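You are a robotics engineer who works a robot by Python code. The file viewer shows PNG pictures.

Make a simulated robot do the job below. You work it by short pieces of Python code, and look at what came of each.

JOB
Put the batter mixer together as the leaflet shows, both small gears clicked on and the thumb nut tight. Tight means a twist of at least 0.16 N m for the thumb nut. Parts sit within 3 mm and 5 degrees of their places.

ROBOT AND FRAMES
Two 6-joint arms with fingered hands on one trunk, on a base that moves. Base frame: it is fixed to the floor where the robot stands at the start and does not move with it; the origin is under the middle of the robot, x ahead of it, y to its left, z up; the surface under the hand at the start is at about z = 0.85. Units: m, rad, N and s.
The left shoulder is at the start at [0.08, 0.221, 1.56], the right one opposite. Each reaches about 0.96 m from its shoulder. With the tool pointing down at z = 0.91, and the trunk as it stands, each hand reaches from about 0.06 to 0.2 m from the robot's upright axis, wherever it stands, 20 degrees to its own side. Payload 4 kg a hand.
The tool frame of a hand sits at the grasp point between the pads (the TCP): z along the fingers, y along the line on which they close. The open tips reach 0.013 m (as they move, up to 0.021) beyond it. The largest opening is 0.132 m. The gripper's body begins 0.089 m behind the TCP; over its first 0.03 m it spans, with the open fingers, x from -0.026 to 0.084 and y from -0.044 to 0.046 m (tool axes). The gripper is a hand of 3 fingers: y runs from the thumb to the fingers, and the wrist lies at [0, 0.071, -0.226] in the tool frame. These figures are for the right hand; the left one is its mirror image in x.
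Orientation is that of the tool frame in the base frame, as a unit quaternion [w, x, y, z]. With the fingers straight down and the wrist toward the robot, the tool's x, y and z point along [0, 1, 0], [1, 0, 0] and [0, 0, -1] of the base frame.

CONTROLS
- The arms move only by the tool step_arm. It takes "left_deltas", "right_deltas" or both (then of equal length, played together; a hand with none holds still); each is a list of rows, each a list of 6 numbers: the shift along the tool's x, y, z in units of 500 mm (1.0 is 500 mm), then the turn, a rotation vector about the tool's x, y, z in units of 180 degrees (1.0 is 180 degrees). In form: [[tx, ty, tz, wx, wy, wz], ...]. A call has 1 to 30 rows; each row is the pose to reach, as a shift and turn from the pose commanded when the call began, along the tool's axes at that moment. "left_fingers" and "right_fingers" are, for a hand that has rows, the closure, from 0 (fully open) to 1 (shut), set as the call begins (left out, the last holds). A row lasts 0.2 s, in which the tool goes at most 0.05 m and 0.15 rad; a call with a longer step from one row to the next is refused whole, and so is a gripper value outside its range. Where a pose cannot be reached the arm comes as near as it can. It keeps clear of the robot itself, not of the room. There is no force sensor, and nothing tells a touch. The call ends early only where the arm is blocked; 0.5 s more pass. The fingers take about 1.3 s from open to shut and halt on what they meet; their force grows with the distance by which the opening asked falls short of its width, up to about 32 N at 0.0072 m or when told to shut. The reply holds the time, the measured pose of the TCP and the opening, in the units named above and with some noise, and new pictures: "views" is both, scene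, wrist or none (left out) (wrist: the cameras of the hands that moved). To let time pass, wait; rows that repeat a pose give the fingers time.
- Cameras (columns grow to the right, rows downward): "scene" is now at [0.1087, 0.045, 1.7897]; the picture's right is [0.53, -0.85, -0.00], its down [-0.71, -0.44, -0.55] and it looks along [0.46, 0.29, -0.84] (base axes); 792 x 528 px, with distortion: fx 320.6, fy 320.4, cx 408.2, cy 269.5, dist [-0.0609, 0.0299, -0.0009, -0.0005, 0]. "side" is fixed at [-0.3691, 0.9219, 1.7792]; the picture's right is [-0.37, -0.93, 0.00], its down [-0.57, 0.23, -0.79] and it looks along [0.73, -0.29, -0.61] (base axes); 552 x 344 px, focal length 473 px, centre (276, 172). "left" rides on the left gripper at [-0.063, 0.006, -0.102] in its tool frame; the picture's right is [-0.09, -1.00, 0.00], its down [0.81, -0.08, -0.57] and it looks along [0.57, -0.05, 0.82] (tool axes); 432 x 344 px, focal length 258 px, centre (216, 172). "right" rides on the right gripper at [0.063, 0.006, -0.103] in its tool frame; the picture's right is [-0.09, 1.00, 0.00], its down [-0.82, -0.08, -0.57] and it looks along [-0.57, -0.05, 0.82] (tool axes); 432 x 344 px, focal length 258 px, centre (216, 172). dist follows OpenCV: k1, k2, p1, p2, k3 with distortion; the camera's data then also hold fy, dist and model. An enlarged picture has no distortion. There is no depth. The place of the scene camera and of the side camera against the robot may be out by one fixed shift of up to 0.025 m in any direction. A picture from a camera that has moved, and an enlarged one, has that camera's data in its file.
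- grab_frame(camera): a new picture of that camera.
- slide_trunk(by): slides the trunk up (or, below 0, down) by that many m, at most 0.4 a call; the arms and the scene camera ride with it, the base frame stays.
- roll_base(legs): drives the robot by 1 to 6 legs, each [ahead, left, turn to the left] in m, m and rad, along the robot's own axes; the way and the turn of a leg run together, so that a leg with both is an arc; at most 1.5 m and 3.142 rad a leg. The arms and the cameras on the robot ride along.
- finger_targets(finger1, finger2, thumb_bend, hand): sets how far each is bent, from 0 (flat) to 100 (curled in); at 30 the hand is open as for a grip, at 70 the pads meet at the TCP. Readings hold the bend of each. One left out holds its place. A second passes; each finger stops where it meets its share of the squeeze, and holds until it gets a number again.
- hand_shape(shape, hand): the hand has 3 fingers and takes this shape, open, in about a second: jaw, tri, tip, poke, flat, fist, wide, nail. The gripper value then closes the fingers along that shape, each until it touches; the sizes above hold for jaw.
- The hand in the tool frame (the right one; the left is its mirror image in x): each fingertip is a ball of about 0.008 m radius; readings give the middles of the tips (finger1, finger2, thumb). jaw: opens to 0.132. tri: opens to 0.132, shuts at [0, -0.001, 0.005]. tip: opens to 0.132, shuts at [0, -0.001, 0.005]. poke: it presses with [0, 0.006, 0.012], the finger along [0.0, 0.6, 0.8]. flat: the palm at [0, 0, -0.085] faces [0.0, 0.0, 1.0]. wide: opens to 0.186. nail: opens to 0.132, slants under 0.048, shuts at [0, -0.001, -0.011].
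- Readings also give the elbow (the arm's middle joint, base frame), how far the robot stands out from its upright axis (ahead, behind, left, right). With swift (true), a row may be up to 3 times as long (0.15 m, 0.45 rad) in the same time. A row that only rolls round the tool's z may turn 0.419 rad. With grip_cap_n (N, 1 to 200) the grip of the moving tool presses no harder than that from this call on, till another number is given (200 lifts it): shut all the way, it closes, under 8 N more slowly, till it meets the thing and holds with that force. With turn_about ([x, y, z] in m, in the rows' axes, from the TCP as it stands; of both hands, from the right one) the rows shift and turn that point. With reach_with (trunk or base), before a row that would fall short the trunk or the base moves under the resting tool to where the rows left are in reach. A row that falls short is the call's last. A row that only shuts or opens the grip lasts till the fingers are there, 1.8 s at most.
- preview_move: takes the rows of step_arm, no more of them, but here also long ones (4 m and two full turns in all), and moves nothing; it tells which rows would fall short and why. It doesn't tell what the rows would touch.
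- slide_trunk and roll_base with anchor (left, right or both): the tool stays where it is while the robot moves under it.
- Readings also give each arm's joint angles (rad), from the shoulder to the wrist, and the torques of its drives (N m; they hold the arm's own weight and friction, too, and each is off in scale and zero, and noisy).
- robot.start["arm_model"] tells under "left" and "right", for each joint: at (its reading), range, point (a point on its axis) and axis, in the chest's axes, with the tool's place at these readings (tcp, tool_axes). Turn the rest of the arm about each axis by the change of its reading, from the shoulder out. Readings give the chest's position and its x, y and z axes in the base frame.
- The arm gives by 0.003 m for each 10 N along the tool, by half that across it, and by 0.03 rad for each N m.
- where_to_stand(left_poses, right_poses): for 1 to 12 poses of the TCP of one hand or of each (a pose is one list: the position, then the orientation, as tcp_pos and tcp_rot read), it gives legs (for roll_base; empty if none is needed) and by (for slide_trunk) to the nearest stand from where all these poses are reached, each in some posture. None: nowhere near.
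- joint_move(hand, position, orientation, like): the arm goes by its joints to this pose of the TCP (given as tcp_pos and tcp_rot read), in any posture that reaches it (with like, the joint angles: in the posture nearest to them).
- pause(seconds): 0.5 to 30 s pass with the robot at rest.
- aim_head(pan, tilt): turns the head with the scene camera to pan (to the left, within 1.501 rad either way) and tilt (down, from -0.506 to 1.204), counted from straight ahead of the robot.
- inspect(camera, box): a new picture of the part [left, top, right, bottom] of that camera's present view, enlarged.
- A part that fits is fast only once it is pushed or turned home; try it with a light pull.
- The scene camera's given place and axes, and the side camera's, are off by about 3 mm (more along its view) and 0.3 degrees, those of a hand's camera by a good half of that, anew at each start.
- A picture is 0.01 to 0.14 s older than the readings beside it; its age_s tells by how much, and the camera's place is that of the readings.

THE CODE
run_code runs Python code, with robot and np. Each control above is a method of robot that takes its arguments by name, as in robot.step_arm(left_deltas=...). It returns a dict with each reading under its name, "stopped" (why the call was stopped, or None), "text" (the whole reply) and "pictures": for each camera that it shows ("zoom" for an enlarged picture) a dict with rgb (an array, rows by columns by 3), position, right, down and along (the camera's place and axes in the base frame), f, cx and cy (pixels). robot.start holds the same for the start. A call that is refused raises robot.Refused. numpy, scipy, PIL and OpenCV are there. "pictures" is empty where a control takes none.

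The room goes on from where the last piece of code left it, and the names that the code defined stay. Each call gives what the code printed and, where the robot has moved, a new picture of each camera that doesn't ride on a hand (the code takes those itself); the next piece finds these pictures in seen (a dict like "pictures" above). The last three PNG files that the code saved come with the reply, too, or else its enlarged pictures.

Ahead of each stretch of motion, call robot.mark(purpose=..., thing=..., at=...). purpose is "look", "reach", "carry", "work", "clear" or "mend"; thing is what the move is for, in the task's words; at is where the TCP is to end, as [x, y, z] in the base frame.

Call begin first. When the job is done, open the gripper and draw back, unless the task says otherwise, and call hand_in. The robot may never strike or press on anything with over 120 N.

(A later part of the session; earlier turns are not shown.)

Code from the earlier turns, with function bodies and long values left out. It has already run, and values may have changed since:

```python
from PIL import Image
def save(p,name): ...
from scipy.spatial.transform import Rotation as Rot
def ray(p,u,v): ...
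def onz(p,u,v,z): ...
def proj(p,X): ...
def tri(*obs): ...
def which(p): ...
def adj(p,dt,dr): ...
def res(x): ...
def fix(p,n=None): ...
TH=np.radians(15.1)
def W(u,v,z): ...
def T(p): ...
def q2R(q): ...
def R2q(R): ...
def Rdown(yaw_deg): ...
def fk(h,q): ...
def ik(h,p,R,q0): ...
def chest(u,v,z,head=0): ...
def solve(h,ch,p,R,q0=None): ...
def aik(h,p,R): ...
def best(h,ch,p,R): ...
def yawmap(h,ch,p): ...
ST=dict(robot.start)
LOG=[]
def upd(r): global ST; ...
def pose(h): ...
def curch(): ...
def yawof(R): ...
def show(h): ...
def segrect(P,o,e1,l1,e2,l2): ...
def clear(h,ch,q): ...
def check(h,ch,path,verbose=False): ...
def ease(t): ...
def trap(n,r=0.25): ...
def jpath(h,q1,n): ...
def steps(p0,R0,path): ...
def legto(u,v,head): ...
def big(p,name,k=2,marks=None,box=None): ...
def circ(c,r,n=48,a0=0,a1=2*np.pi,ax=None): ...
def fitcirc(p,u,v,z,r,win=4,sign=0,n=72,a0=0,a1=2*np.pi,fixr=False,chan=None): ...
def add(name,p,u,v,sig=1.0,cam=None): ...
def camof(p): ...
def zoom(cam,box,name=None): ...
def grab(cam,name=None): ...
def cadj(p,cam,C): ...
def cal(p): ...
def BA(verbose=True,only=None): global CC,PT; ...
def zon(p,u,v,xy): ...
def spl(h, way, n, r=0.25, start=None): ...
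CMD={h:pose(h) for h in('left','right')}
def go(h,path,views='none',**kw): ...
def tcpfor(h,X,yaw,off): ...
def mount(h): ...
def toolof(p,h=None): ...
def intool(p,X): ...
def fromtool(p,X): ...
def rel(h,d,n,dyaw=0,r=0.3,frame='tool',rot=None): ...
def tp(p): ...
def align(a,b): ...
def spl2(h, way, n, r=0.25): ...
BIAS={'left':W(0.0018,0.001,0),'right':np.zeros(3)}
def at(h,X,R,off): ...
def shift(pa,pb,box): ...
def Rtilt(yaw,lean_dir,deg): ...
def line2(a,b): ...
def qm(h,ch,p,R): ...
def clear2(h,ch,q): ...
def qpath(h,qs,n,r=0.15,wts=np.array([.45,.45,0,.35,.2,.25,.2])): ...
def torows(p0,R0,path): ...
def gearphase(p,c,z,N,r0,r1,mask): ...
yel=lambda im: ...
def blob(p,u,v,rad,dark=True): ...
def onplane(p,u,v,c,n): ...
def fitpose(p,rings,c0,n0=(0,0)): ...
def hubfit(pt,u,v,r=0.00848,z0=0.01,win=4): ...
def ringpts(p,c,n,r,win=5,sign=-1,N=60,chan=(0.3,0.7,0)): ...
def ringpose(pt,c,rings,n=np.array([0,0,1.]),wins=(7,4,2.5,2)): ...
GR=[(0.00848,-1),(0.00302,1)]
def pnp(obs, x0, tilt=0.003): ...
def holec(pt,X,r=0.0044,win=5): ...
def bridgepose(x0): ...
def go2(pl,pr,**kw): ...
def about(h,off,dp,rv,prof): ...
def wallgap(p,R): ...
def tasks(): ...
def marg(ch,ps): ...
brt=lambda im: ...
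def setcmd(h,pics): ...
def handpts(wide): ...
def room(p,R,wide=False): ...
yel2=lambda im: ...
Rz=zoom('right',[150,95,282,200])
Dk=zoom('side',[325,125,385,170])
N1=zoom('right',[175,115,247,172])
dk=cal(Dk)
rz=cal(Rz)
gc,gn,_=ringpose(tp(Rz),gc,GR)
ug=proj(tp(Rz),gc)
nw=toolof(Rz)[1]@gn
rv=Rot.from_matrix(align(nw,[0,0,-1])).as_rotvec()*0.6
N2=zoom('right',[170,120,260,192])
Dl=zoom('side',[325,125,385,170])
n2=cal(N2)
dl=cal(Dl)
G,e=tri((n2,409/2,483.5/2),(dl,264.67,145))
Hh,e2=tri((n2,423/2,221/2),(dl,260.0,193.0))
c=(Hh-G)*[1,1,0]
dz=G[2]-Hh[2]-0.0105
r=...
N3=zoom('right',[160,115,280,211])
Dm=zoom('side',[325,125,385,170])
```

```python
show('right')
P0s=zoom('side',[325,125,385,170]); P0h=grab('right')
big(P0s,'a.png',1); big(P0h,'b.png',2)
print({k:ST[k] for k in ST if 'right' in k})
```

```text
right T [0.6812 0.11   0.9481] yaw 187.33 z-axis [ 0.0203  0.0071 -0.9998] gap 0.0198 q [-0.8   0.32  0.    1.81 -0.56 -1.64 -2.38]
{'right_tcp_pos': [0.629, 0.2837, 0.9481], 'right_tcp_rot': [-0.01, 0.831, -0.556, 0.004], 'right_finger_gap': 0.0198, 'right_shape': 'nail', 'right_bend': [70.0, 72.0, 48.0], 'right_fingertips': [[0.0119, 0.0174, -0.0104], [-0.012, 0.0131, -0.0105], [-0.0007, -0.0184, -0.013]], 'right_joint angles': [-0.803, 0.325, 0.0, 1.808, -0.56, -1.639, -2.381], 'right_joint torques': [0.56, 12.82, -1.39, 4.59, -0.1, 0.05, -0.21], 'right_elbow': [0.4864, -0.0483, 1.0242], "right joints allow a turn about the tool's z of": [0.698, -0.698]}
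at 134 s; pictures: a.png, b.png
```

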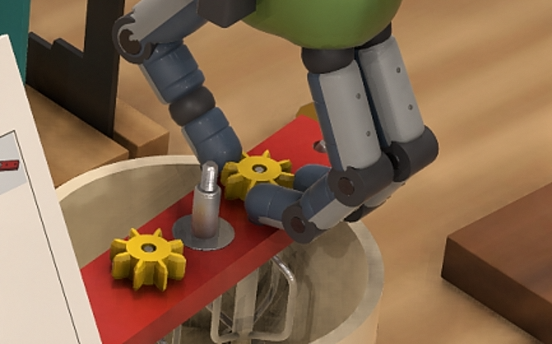

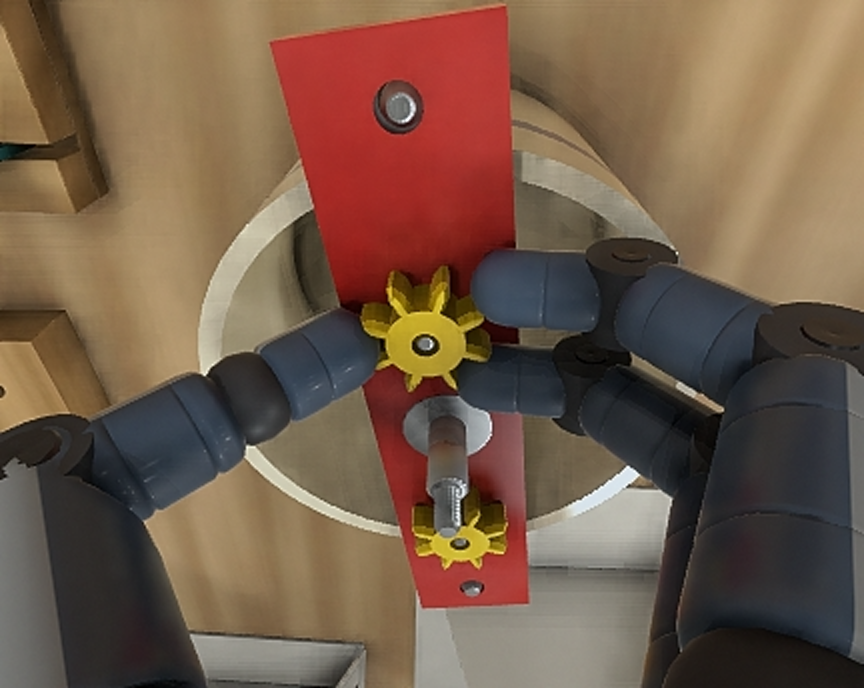

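```python
S0=zoom('side',[335,135,385,180])
robot.mark(purpose='work',thing='right small gear (light pull check)',at=list(map(float,CMD['right'][0]+[0,0,0.004])))
Pdown=CMD['right']
go('right',rel('right',[0,0,0.004],3,frame='w'))
S1=zoom('side',[335,135,385,180]); H1=grab('right')
a=np.hstack([S0['rgb'],S1['rgb']]).astype('uint8'); Image.fromarray(a).save('a.png'); big(H1,'b.png',2)
print(S0['rgb'].shape)
show('right'); print(ST['right_joint torques'])
```

```text
right at [0.6811 0.1107 0.9487] err mm [ 0.1 -0.8 -2.3] rot err mrad [-5.2  1.6 -0. ] gap 0.0193 t 135.2
(344, 552, 3)
right T [0.6811 0.1107 0.9487] yaw 187.33 z-axis [ 0.0173  0.0045 -0.9998] gap 0.0193 q [-0.8   0.33  0.    1.81 -0.56 -1.64 -2.38]
[0.21, 15.18, -1.59, 6.44, -0.38, 0.12, -0.14]
at 135 s; pictures: scene, side, a.png, b.png
```

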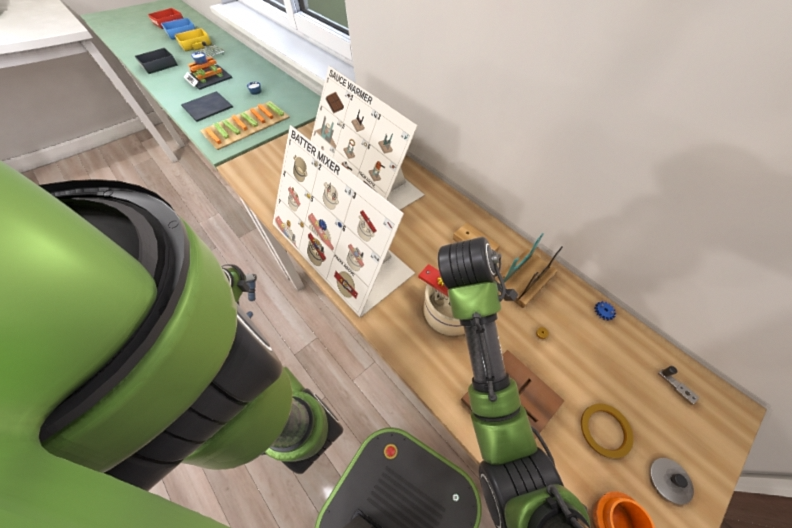

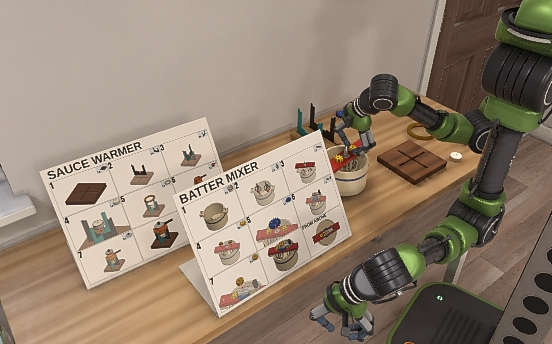

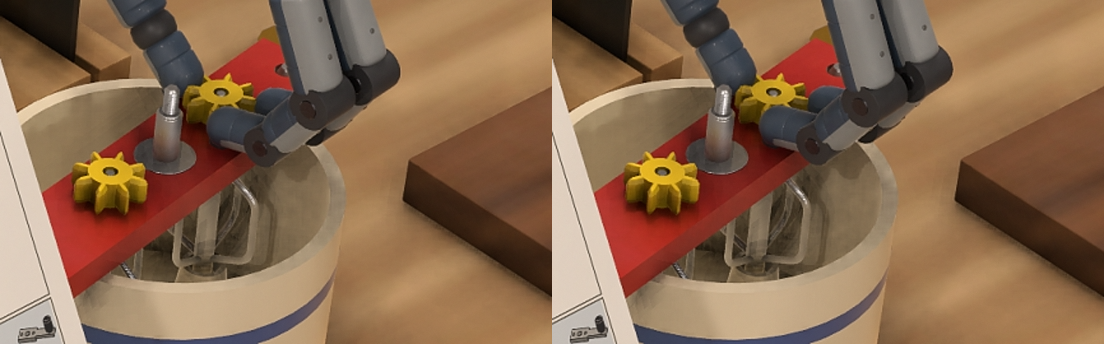

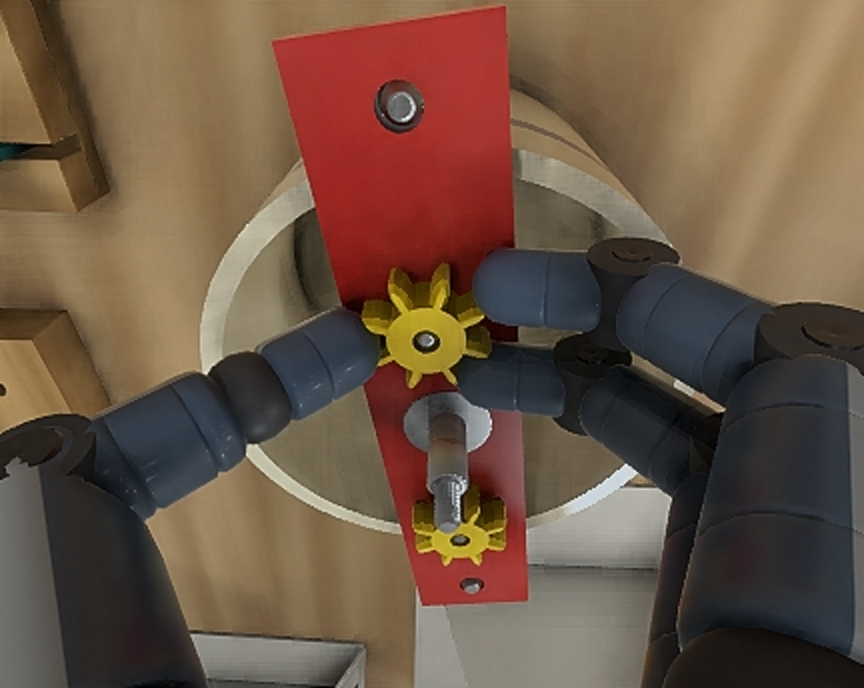

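```python
go('right',rel('right',[0,0,0.003],2,frame='w'))
S2=zoom('side',[335,135,385,180]); H2=grab('right')
a=np.hstack([S0['rgb'],S2['rgb']]).astype('uint8'); Image.fromarray(a).save('a.png'); big(H2,'b.png',2)
show('right'); print(ST['right_joint torques'])
for nm,b in dict(gear=[195,78,240,110],cage=[215,180,262,255],post=[150,85,190,170],gL=[75,150,150,210],bowl=[250,270,330,330]).items(): print(nm,shift(S0,S1,b),shift(S0,S2,b))
```

```text
right at [0.6806 0.1106 0.9526] err mm [-0.4 -0.9 -1.4] rot err mrad [-5.2  1.6  2.8] gap 0.0187 t 136.0
right T [0.6806 0.1106 0.9526] yaw 187.49 z-axis [ 0.0173  0.0045 -0.9998] gap 0.0187 q [-0.8   0.33  0.    1.82 -0.56 -1.65 -2.39]
[1.02, 17.5, -1.49, 6.98, -0.43, 0.38, -0.2]
gear [ 0.3  -0.1   0.98] [ 0.55 -6.05  0.96]
cage [ 0.09 -0.14  0.98] [ 1.38 -5.66  0.93]
post [ 0.05 -0.01  0.99] [ 0.06 -0.    0.97]
gL [-0.03  0.03  1.  ] [-0.01  0.02  1.  ]
bowl [-0.03 -0.02  1.  ] [-0.05 -0.04  1.  ]
at 136 s; pictures: scene, side, a.png, b.png
```

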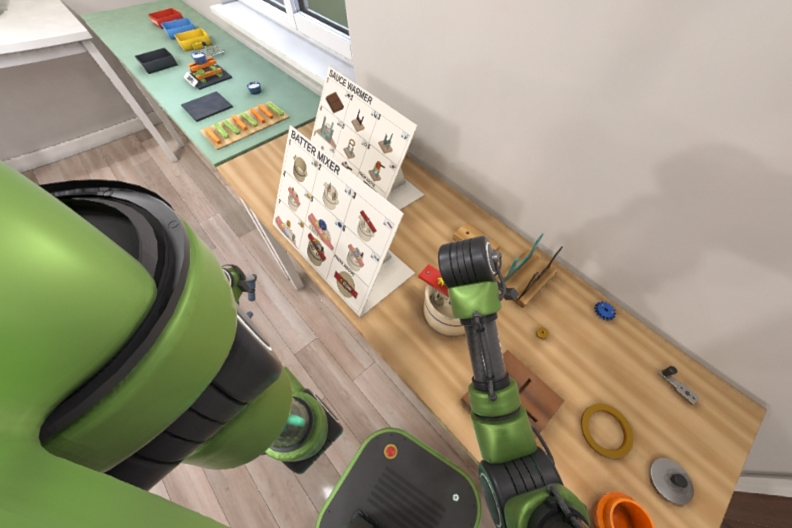

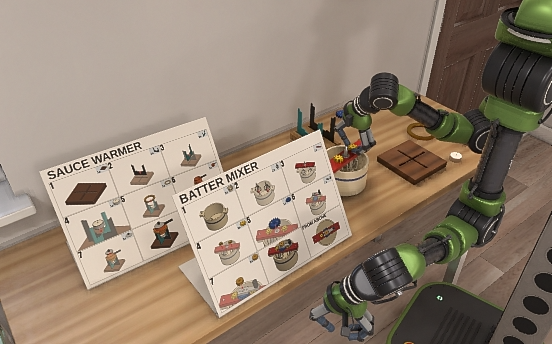

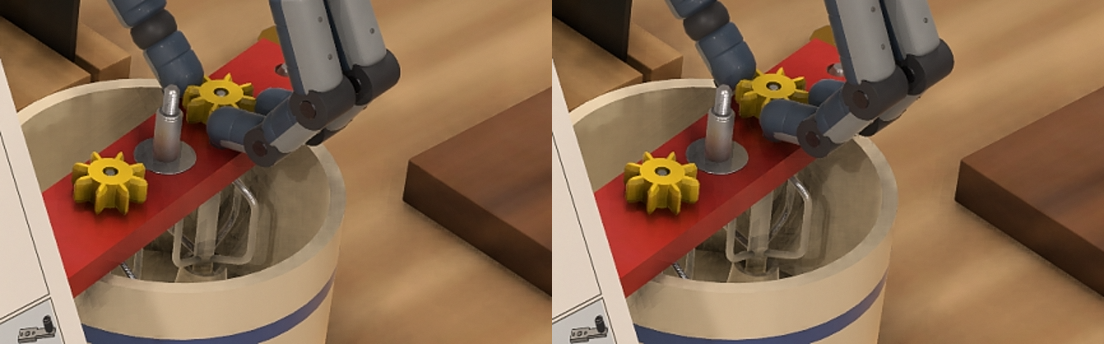

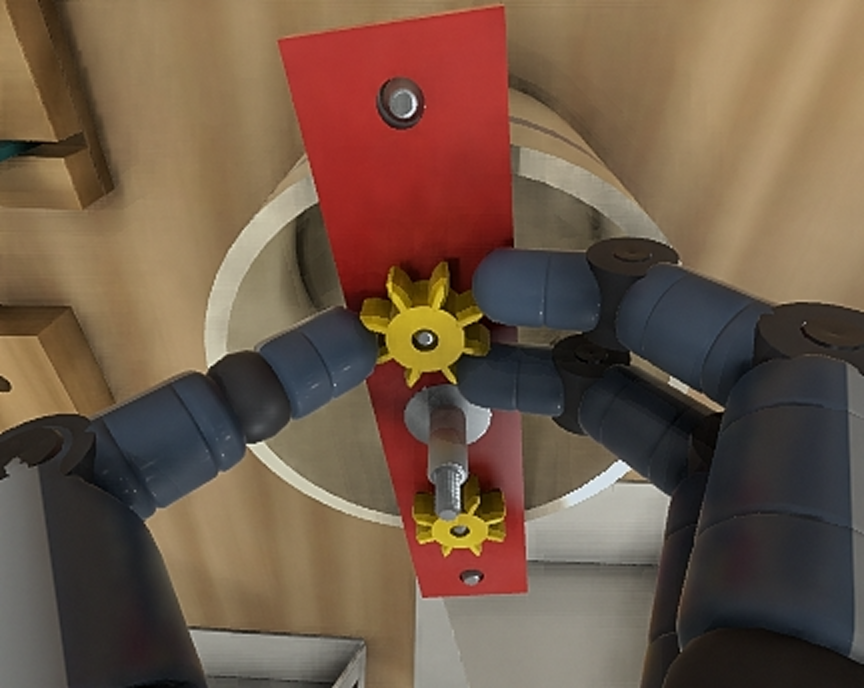

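```python
ymask=lambda im:(im[...,0]>120)&(im[...,1]>95)&(im[...,2]<0.45*im[...,1])&(im[...,1]>0.65*im[...,0])
Z2=zoom('right',[165,120,265,220])
pc=cal(Z2); pt=tp(Z2)
big(Z2,'a.png',2)
print(Z2['rgb'].shape)
pcH=cal(H2)
c=onz(pcH,425/2,339/2,0.964); print(T(c))
for r0,r1 in [(0.011,0.0135),(0.012,0.0145)]:
    ph,st=gearphase(pc,c,0.964,8,r0,r1,ymask); print('tooth dir',(np.degrees(ph-TH))%45,st)
cl=onz(pcH,460/2,531/2,0.9618); print(T(cl))
pp=onz(pcH,448/2,411/2,0.9504); print(T(pp))
```

```text
(344, 432, 3)
[0.6821 0.1105 0.964 ]
tooth dir 30.84519525029387 0.6979138326068207
tooth dir 29.800131538140185 0.6060138091014756
[0.6696 0.1809 0.9618]
[0.6752 0.1436 0.9504]
at 136 s; pictures: a.png
```

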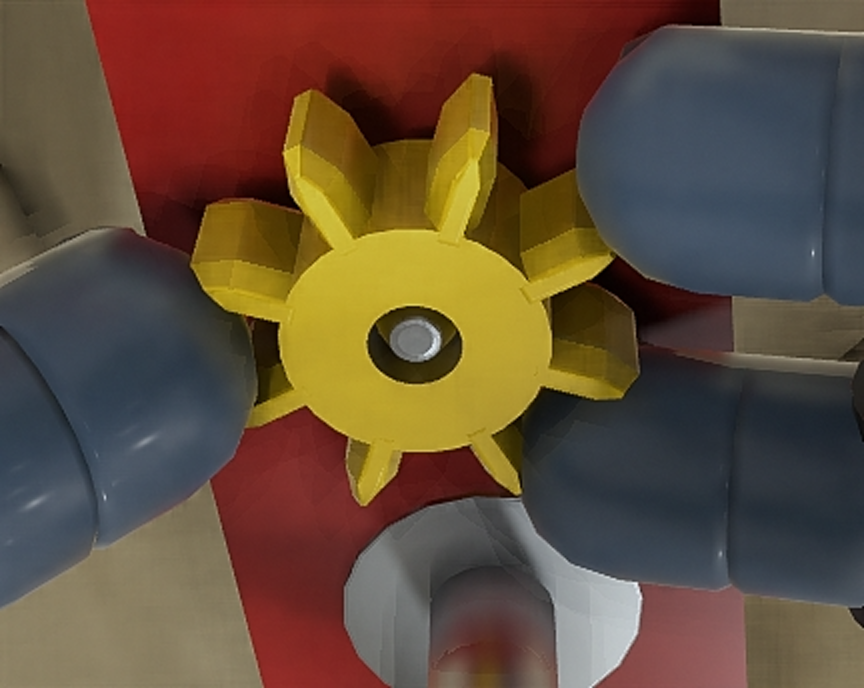

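```python
Zb=zoom('scene',[585,296,625,326]); big(Zb,'a.png',1)
seenset={}
for r in LOG:
    if r.get('right_shape')=='nail':
        k=round(r['right_finger_gap'],3)
        seenset[k]=(r['right_bend'],r['right_fingertips'])
for k in sorted(seenset): print(k,seenset[k])
ch=curch()
for lean in [0,2,4]:
    R=Rtilt(103.6,193.6,lean); p=W(0.961,-0.1282,0.858); print(lean,T(R[:,2]),room(p,R),best(h='right',ch=ch,p=p,R=R))
```

```text
0.019 ([70.0, 72.0, 48.0], [[0.0119, 0.0174, -0.0104], [-0.0119, 0.0131, -0.0105], [0.0, -0.0194, -0.0129]])
0.02 ([70.0, 72.0, 48.0], [[0.0119, 0.0174, -0.0104], [-0.012, 0.0131, -0.0105], [-0.0007, -0.0184, -0.013]])
0.031 ([64.0, 65.0, 48.0], [[0.012, 0.0252, -0.0099], [-0.0127, 0.024, -0.0108], [-0.0005, -0.0238, -0.0115]])
0.032 ([65.0, 65.0, 48.0], [[0.0123, 0.0241, -0.0105], [-0.0127, 0.024, -0.0108], [-0.0001, -0.0239, -0.0129]])
0.13 ([31.0, 31.0, 31.0], [[0.0122, 0.0726, 0.0061], [-0.0118, 0.0726, 0.0048], [-0.0002, -0.0729, 0.004]])
0.131 ([30.0, 30.0, 30.0], [[0.0111, 0.0742, 0.0054], [-0.0126, 0.0735, 0.0052], [-0.0003, -0.0748, 0.0041]])
0 [ 0.  0. -1.] (0.0045, 0.0984) (np.float64(0.29236146619446446), array([-0.1473,  0.7145,  0.    ,  0.8918, -0.6919, -1.7148, -1.4577]))
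2 [ 0.0339  0.0082 -0.9994] (0.0079, 0.0986) (np.float64(0.29867885557288076), array([-0.1496,  0.683 ,  0.    ,  0.9477, -0.6972, -1.7085, -1.4497]))
4 [ 0.0678  0.0164 -0.9976] (0.0114, 0.0989) (np.float64(0.3072897093679694), array([-0.1519,  0.6534,  0.    ,  0.9988, -0.7023, -1.6998, -1.4398]))
at 136 s; pictures: a.png
```

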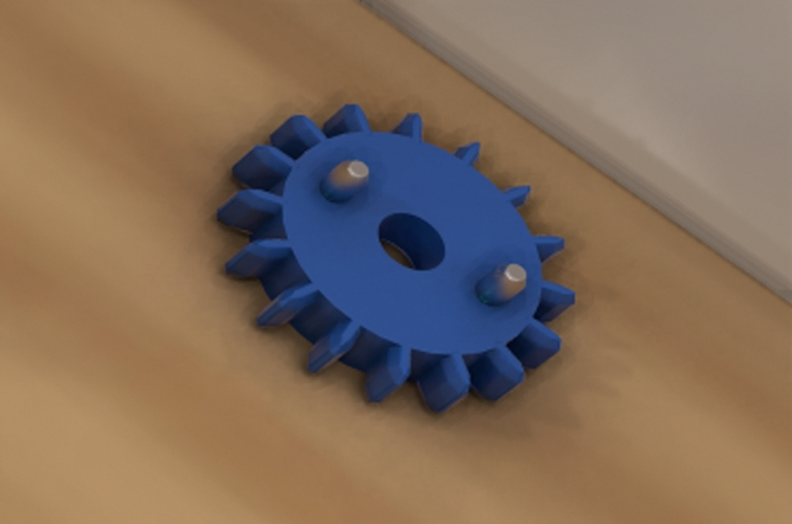

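```python
ch=curch()
Rb=Rtilt(103.6,193.6,2)
sv=CMD['right']
p0=sv[0]+[0,0,-0.0045]; CMD['right']=(p0,sv[1])
hov=W(0.9605,-0.1282,0.895)
way=[(p0+[0,0,0.03],sv[1]),(W(0.70,0.08,1.012),Rdown(180)),(W(0.83,-0.075,1.0),Rdown(135)),(W(0.945,-0.128,0.94),Rb),(hov,Rb)]
path=[CMD['right']]*2+spl2('right',way,19)
print(steps(*CMD['right'],path),check('right',ch,path))
for p,R in path: print(T(p),round(yawof(R)),room(p,R,True))
CMD['right']=sv
```

```text
(np.float64(0.03171387756770933), 0.11465827183895831) (np.float64(0.04), {'leaf': 0.13, 'leaf2': 0.353, 'wall': -0.001})
[0.681  0.1115 0.9495] 187 (0.2471, 0.092)
[0.681  0.1115 0.9495] 187 (0.2471, 0.092)
[0.681  0.1115 0.9581] 187 (0.2471, 0.0953)
[0.681  0.1115 0.9745] 187 (0.2471, 0.097)
[0.684  0.1062 0.9936] 185 (0.2439, 0.0912)
[0.6974 0.084  1.0113] 181 (0.2306, 0.0707)
[0.713  0.0606 1.0118] 175 (0.2142, 0.0488)
[0.7297 0.0357 1.011 ] 168 (0.1977, 0.0486)
[0.7474 0.0102 1.0098] 161 (0.1812, 0.0716)
[ 0.7662 -0.0149  1.008 ] 155 (0.1647, 0.1009)
[ 0.786  -0.0381  1.0058] 148 (0.1481, 0.1062)
[ 0.8069 -0.0584  1.0032] 142 (0.1316, 0.0849)
[ 0.8288 -0.0743  1.0002] 135 (0.115, 0.0685)
[ 0.8531 -0.0877  0.9951] 129 (0.0973, 0.0624)
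[ 0.8796 -0.1011  0.986 ] 122 (0.0781, 0.0668)
[ 0.9059 -0.1133  0.9731] 116 (0.0599, 0.0724)
[ 0.9294 -0.1228  0.9566] 109 (0.0386, 0.0794)
[ 0.9446 -0.1279  0.9405] 104 (0.0243, 0.0842)
[ 0.9534 -0.129   0.9208] 104 (0.0155, 0.0844)
[ 0.9584 -0.1285  0.9033] 104 (0.0105, 0.084)
[ 0.9605 -0.1282  0.895 ] 104 (0.0084, 0.0838)
at 136 s; pictures: none, as the robot has not moved
```

```python
for lean in [2,3,4,5]:
    R=Rtilt(103.6,193.6,lean); m,q=best('right',ch,W(0.961,-0.1282,0.855),R); print(lean,m,clear('right',ch,q))
check('right',ch,path,True)
```

```text
2 0.30574158640363325 {'leaf': 0.3833806540644652, 'leaf2': 0.48569431223965726, 'wall': -0.0012304522504795329}
3 0.3096740376920768 {'leaf': 0.38315929583273467, 'leaf2': 0.4862695654327092, 'wall': 0.0011408481849241453}
4 0.3141455469226804 {'leaf': 0.3824607196153012, 'leaf2': 0.48686735432426614, 'wall': 0.0035099915298130585}
5 0.319115854327922 {'leaf': 0.3818036630247079, 'leaf2': 0.48748676000140384, 'wall': 0.005876253835966058}
[0.681  0.1115 0.9495] 187 [-0.79  0.33  0.    1.8  -0.55 -1.64 -2.38] 0.37
[0.681  0.1115 0.9495] 187 [-0.79  0.33  0.    1.8  -0.55 -1.64 -2.38] 0.37
[0.681  0.1115 0.9581] 187 [-0.79  0.34  0.    1.81 -0.55 -1.65 -2.39] 0.35
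[0.681  0.1115 0.9745] 187 [-0.79  0.36  0.    1.83 -0.56 -1.69 -2.42] 0.32
[0.684  0.1062 0.9936] 185 [-0.78  0.39  0.    1.85 -0.57 -1.75 -2.42] 0.25
[0.6974 0.084  1.0113] 181 [-0.74  0.4   0.    1.89 -0.59 -1.82 -2.44] 0.19
[0.713  0.0606 1.0118] 175 [-0.69  0.4   0.    1.91 -0.62 -1.85 -2.4 ] 0.15
[0.7297 0.0357 1.011 ] 168 [-0.64  0.39  0.    1.92 -0.65 -1.88 -2.37] 0.12
[0.7474 0.0102 1.0098] 161 [-0.58  0.39  0.    1.92 -0.68 -1.91 -2.33] 0.1
[ 0.7662 -0.0149  1.008 ] 155 [-0.52  0.39  0.    1.91 -0.7  -1.93 -2.3 ] 0.08
[ 0.786  -0.0381  1.0058] 148 [-0.46  0.4   0.    1.89 -0.72 -1.94 -2.25] 0.06
[ 0.8069 -0.0584  1.0032] 142 [-0.4   0.42  0.    1.84 -0.74 -1.95 -2.2 ] 0.05
[ 0.8288 -0.0743  1.0002] 135 [-0.35  0.45  0.    1.78 -0.75 -1.97 -2.14] 0.04
[ 0.8531 -0.0877  0.9951] 129 [-0.3   0.49  0.    1.7  -0.76 -1.97 -2.06] 0.04
[ 0.8796 -0.1011  0.986 ] 122 [-0.26  0.53  0.    1.6  -0.77 -1.96 -1.97] 0.05
[ 0.9059 -0.1133  0.9731] 116 [-0.21  0.57  0.    1.48 -0.76 -1.94 -1.86] 0.06
[ 0.9294 -0.1228  0.9566] 109 [-0.18  0.62  0.    1.35 -0.75 -1.93 -1.73] 0.08
[ 0.9446 -0.1279  0.9405] 104 [-0.16  0.66  0.    1.24 -0.74 -1.91 -1.62] 0.09
[ 0.9534 -0.129   0.9208] 104 [-0.15  0.67  0.    1.16 -0.72 -1.86 -1.58] 0.15
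[ 0.9584 -0.1285  0.9033] 104 [-0.15  0.68  0.    1.09 -0.71 -1.81 -1.54] 0.19
[ 0.9605 -0.1282  0.895 ] 104 [-0.15  0.68  0.    1.06 -0.71 -1.79 -1.52] 0.22
at 136 s; pictures: none, as the robot has not moved
```

```python
robot.mark(purpose='work',thing='right small gear (set back down after the pull)',at=list(map(float,CMD['right'][0]+[0,0,-0.005])))
go('right',rel('right',[0,0,-0.005],3,frame='w'))
S3=zoom('side',[335,135,385,180])
for nm,b in dict(gear=[195,78,240,110],cage=[215,180,262,255],post=[150,85,190,170],gL=[75,150,150,210]).items(): print(nm,shift(S0,S3,b))
Rb=Rtilt(103.6,193.6,3)
p0,R0=CMD['right']
hov=W(0.956,-0.1282,0.897)
robot.mark(purpose='clear',thing='right small gear',at=list(map(float,p0+[0,0,0.03])))
go('right',[CMD['right']]*2+rel('right',[0,0,0.014],2,frame='w'),fingers=0.74)
robot.mark(purpose='reach',thing='big blue gear',at=list(map(float,hov)))
way=[(p0+[0,0,0.035],R0),(W(0.70,0.08,1.008),Rdown(180)),(W(0.83,-0.075,0.99),Rdown(135)),(W(0.94,-0.128,0.935),Rb),(hov,Rb)]
path=spl2('right',way,17)
print(steps(*CMD['right'],path),check('right',curch(),path))
go('right',path,fingers=0.62)
print(ST['right_fingertips'],ST['right_bend'])
Hb=grab('right'); big(Hb,'b.png',2)
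Sb=zoom('side',[325,125,385,170]); big(Sb,'a.png',2)
```

```text
right at [0.6816 0.1107 0.9492] err mm [ 0.6 -0.8  0.2] rot err mrad [-2.6 -1.4  0. ] gap 0.0195 t 137.1
gear [0.03 0.19 0.99]
cage [0.7  0.45 0.96]
post [-0.02 -0.02  1.  ]
gL [-0.01  0.01  1.  ]
right at [0.6819 0.1105 0.9622] err mm [ 0.9 -1.  -0.8] rot err mrad [-5.2  1.6 -0. ] gap 0.0347 t 139.3
(np.float64(0.033509417699115626), 0.12645836747705966) (np.float64(0.058), {'leaf': 0.13, 'leaf2': 0.356, 'wall': 0.006})
right at [ 0.959  -0.1271  0.8961] err mm [ 3.   1.1 -0.9] rot err mrad [-0.8  2.8 -3.7] gap 0.05 t 143.1
[[0.0119, 0.0325, -0.0105], [-0.0121, 0.0315, -0.0096], [0.0002, -0.0356, -0.0106]] [58.0, 58.0, 48.0]
at 143 s; pictures: scene, side, b.png, a.png
```

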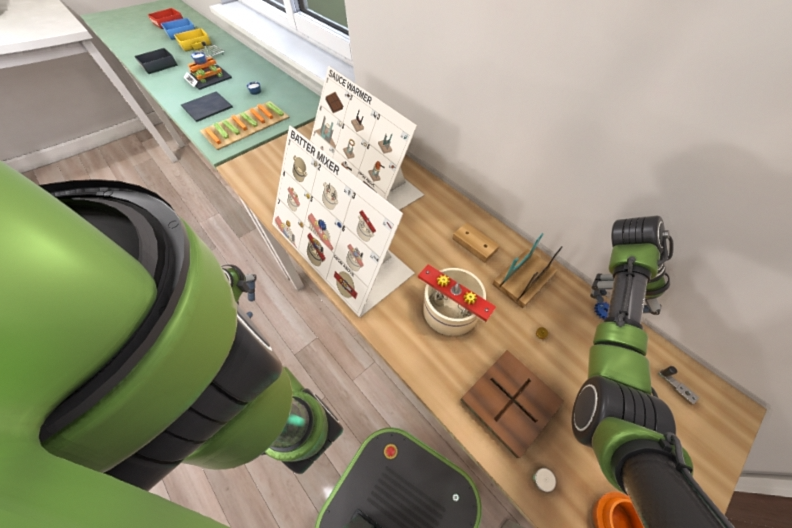

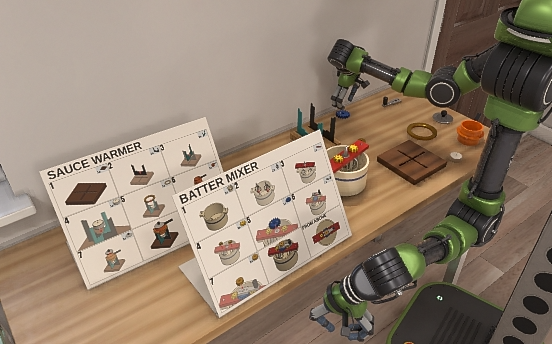

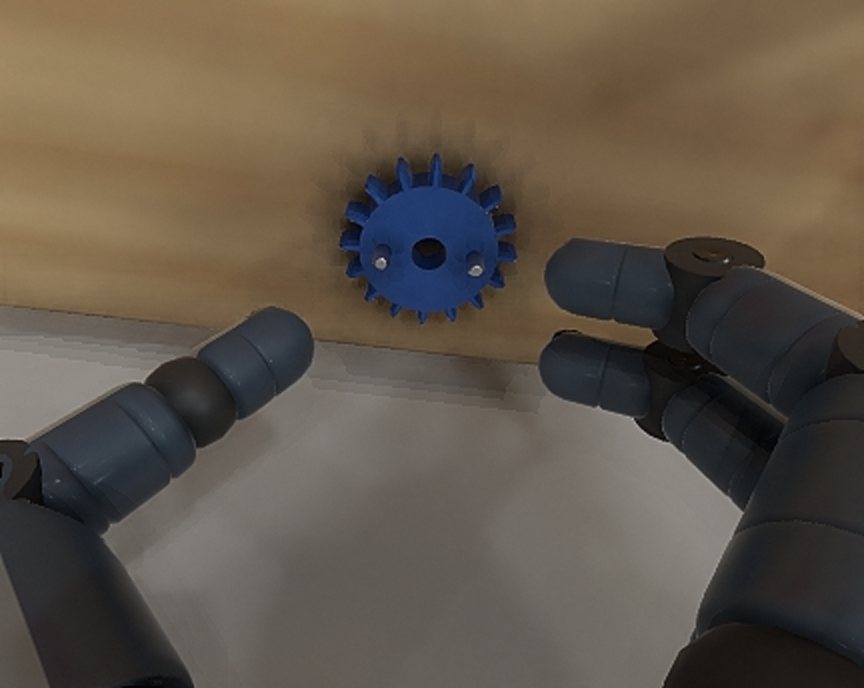

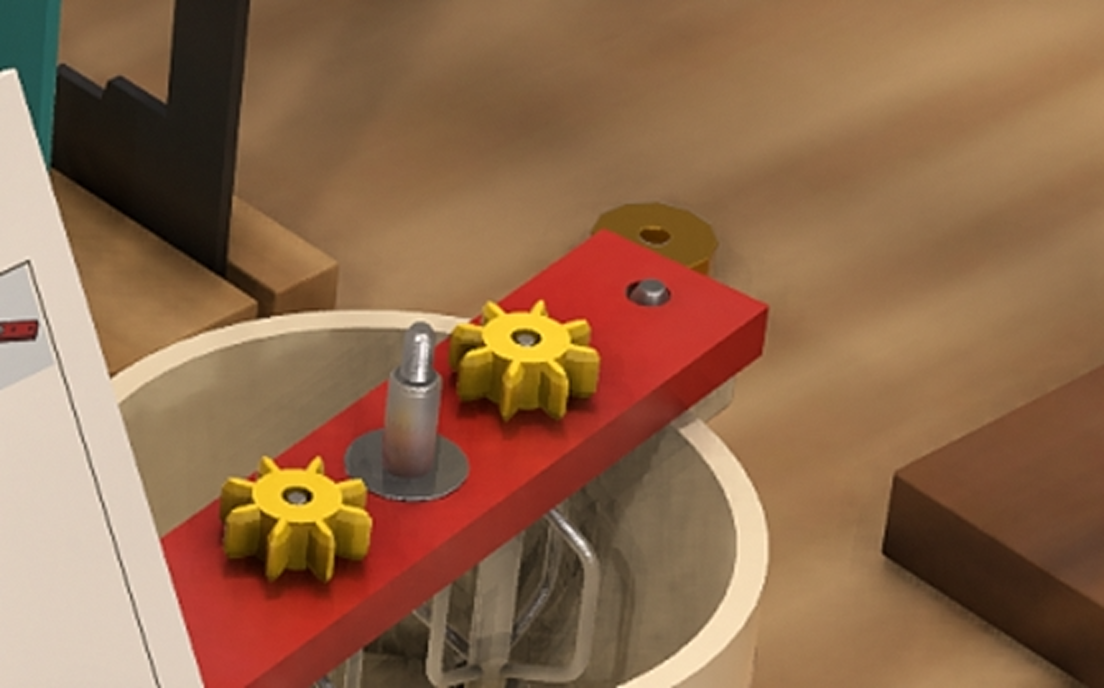

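```python
Zb=zoom('right',[160,70,270,170]); big(Zb,'a.png',2)
Sb2=zoom('side',[328,100,358,125]); big(Sb2,'b.png',2)
print(Zb['rgb'].shape,Sb2['rgb'].shape)
pc=cal(Zb)
cen=proj(pc,W(0.961,-0.1282,0.8597)); print(cen)
uv,c,r,E=fitcirc(pc,*cen,0.8597,0.0055,win=8,sign=1,chan=[0,0,1]); print(uv,T(c),r)
uv2,c2,r2,E2=fitcirc(pc,*uv,0.8597,0.0205,win=6,sign=-1,chan=[0,0,1]); print(uv2,T(c2),r2)
big(Zb,'a.png',2,marks=[E,E2])
bmask=lambda im:(im[...,2]>1.5*im[...,0])&(im[...,2]>25)
for z in (0.855,0.857):
    ph,st=gearphase(pc,c2,z,16,0.0235,0.026,bmask); print('tooth',np.degrees(ph-TH)%22.5+90,st)
```

```text
(344, 432, 3) (344, 552, 3)
[211.6526 184.9751]
[214.168  196.8104] [ 0.9632 -0.1275  0.8597] 0.00526035502106999
[214.1204 196.7596] [ 0.9632 -0.1275  0.8597] 0.02044059916067837
tooth 93.05103742230582 0.5564265849505676
tooth 93.05022582726696 0.6041920233371856
at 143 s; pictures: b.png, a.png
```

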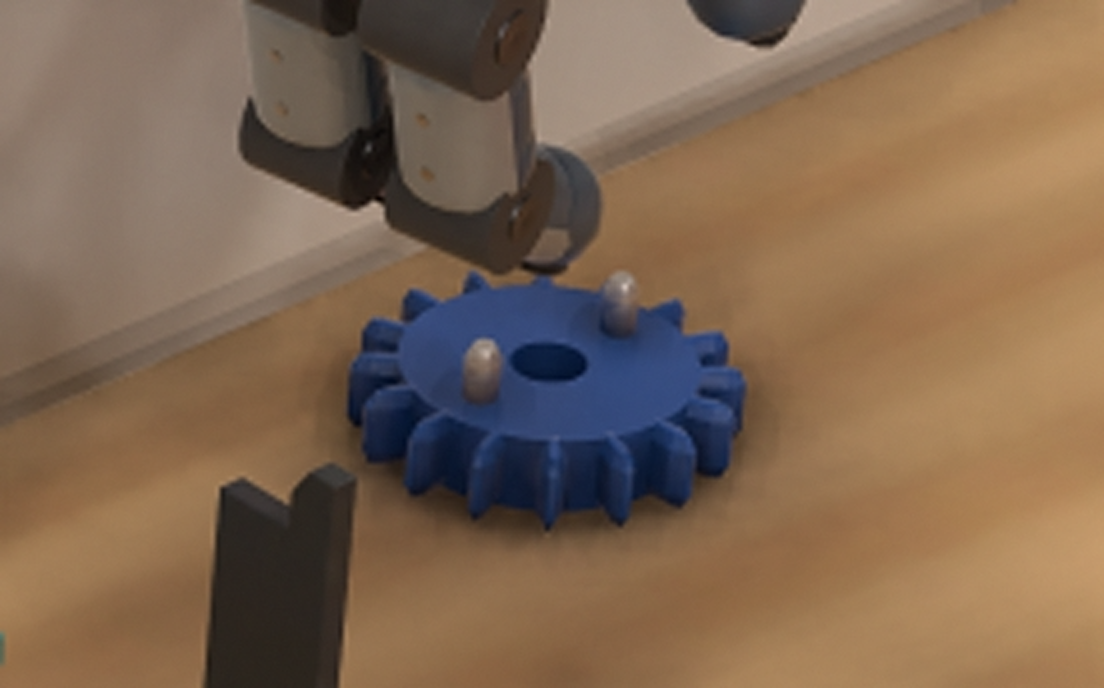

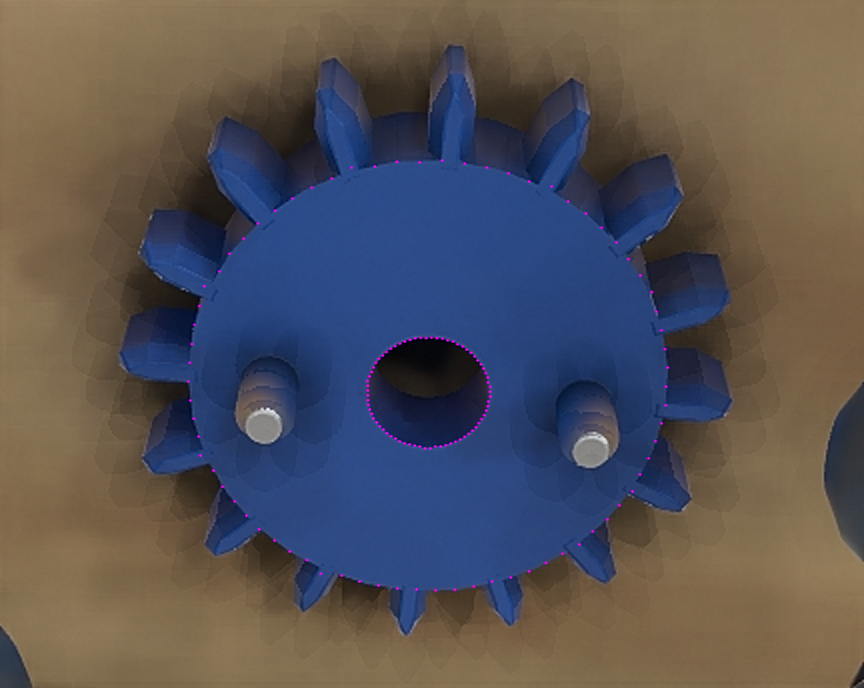

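```python
Zs=[Zb]+[zoom('right',[160,70,270,170]) for _ in range(3)]
cs=np.array([onz(cal(z),*uv2,0.8597) for z in Zs]); ps=np.array([toolof(z)[0] for z in Zs])
print(T(cs.mean(0)),T(ps.mean(0)),T(CMD['right'][0]))
BIAS['right']=ps.mean(0)-CMD['right'][0]; print(T(BIAS['right']))
GB=cs.mean(0)
Rb=Rtilt(104.4,193.6,3)
BIAS['right']=W(0.002,0.0007,-0.0005)
tgt=at('right',GB+[0,0,0.020],Rb,[0,-0.0005,-0.012]); print(T(tgt))
go('right',spl2('right',[(tgt,Rb)],5),fingers=0.52)
print(ST['right_fingertips'],ST['right_bend'])
Hb=grab('right'); big(Hb,'b.png',2)
Sb2=zoom('side',[328,100,358,125]); big(Sb2,'a.png',2)
```

```text
[ 0.9632 -0.1275  0.8597] [ 0.9584 -0.1284  0.8971] [ 0.956  -0.1282  0.897 ]
[ 0.0024 -0.0002  0.0001]
[ 0.9617 -0.1275  0.8682]
right at [ 0.9619 -0.1273  0.8679] err mm [ 0.2  0.3 -0.3] rot err mrad [-2.6  2.8 -1.2] gap 0.0633 t 144.4
[[0.0116, 0.0392, -0.0004], [-0.0117, 0.0389, -0.0007], [0.0001, -0.0417, -0.0009]] [52.0, 52.0, 48.0]
at 144 s; pictures: scene, side, b.png, a.png
```

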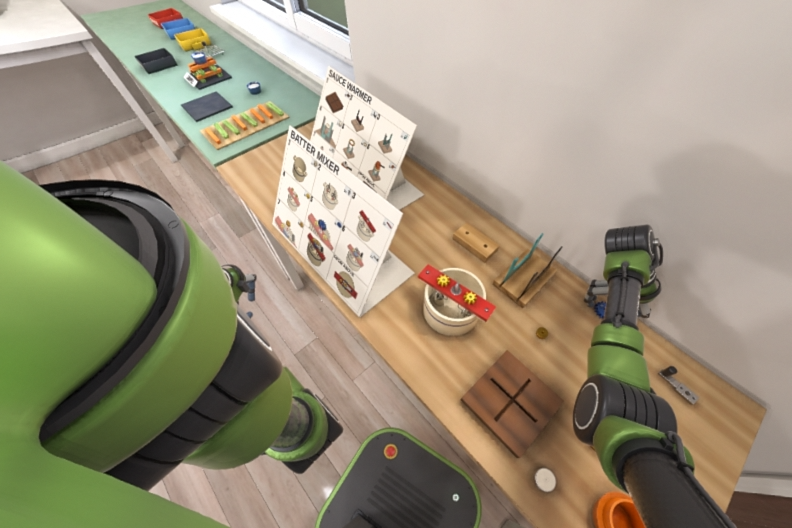

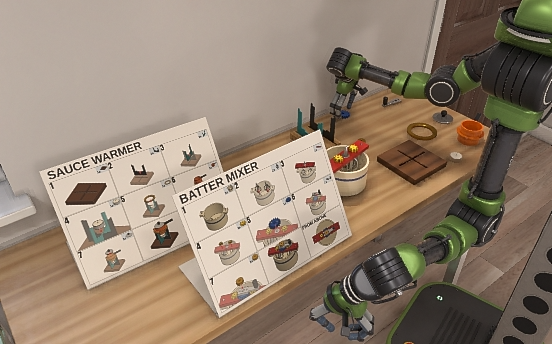

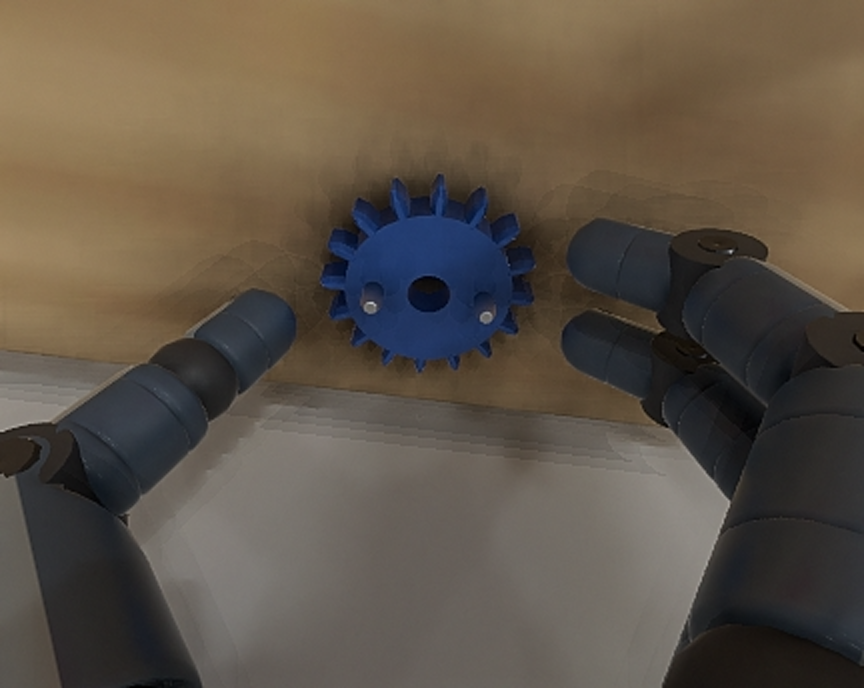

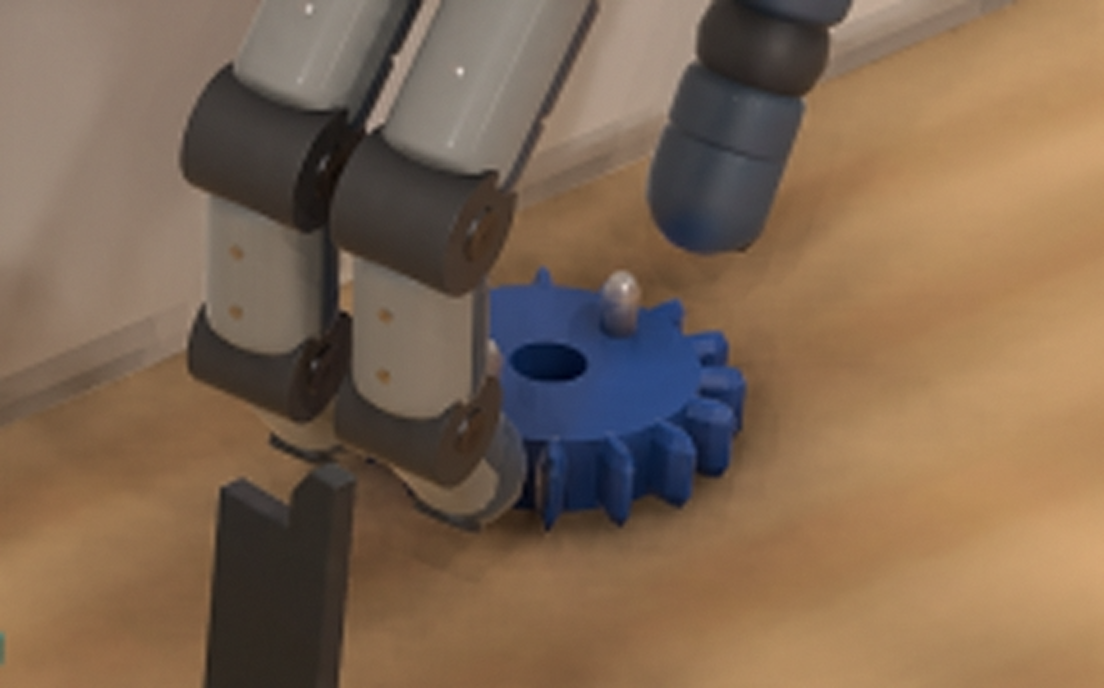

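```python
Zs=[zoom('right',[155,80,275,195]) for _ in range(4)]
pc=cal(Zs[0]); cen=proj(pc,GB)
uv2,c2,r2,E2=fitcirc(pc,*cen,0.8597,0.0205,win=8,sign=-1,chan=[0,0,1]); print(uv2,T(c2),r2)
cs=np.array([onz(cal(z),*uv2,0.8597) for z in Zs]); ps=np.array([toolof(z)[0] for z in Zs])
print(T(cs.mean(0)),T(ps.mean(0)),T(CMD['right'][0]))
ph,st=gearphase(pc,c2,0.856,16,0.0235,0.026,bmask); print('tooth',np.degrees(ph-TH)%22.5+90,st,'yaw',yawof(toolof(Zs[0])[1]))
ps_=cal(Sb2); X,res=tri((pc,*uv2),(ps_,548/2,361/2)); print(T(X),res)
print('in tool',np.mean([intool(z,c) for z,c in zip(Zs,cs)],0))
big(Zs[0],'a.png',2,marks=[E2])
```

```text
[214.1763 201.7105] [ 0.9641 -0.1267  0.8597] 0.02040172618319437
[ 0.9641 -0.1267  0.8597] [ 0.9642 -0.127   0.8674] [ 0.9617 -0.1275  0.8682]
tooth 92.70521226710777 0.5403650044156875 yaw 104.2004321740574
[ 0.9621 -0.1273  0.8608] [0.0012, 0.0012]
in tool [0.0004 0.0002 0.0077]
at 144 s; pictures: a.png
```

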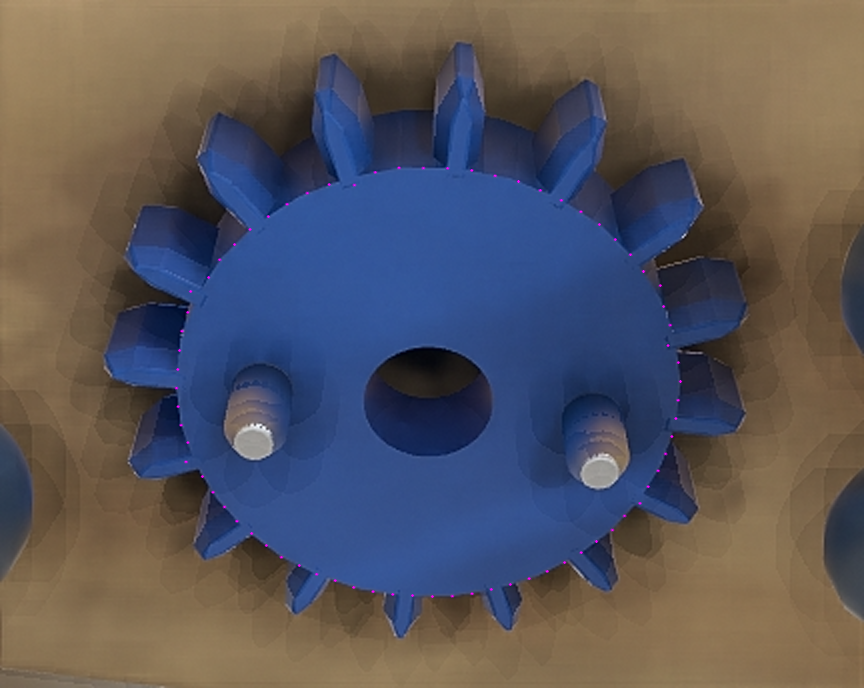

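```python
path=rel('right',[0.0003,0.0005,0.019],5)
robot.mark(purpose='reach',thing='big blue gear',at=list(map(float,path[-1][0])))
go('right',[CMD['right']]+path,fingers=0.59)
print(ST['right_fingertips'],ST['right_bend'],ST['right_joint torques'])
Hb=grab('right'); big(Hb,'b.png',2)
Sb2=zoom('side',[328,100,358,125]); big(Sb2,'a.png',2)
```

```text
right at [ 0.9626 -0.1282  0.8522] err mm [ 0.4 -1.3  3. ] rot err mrad [-2.5  0.8 -3.1] gap 0.0537 t 147.2
[[0.0122, 0.0345, -0.0066], [-0.0123, 0.0352, -0.0064], [0.0002, -0.0361, -0.008]] [56.0, 56.0, 48.0] [0.44, 18.3, -1.56, 4.15, -0.01, 0.19, -0.02]
at 147 s; pictures: scene, side, b.png, a.png
```

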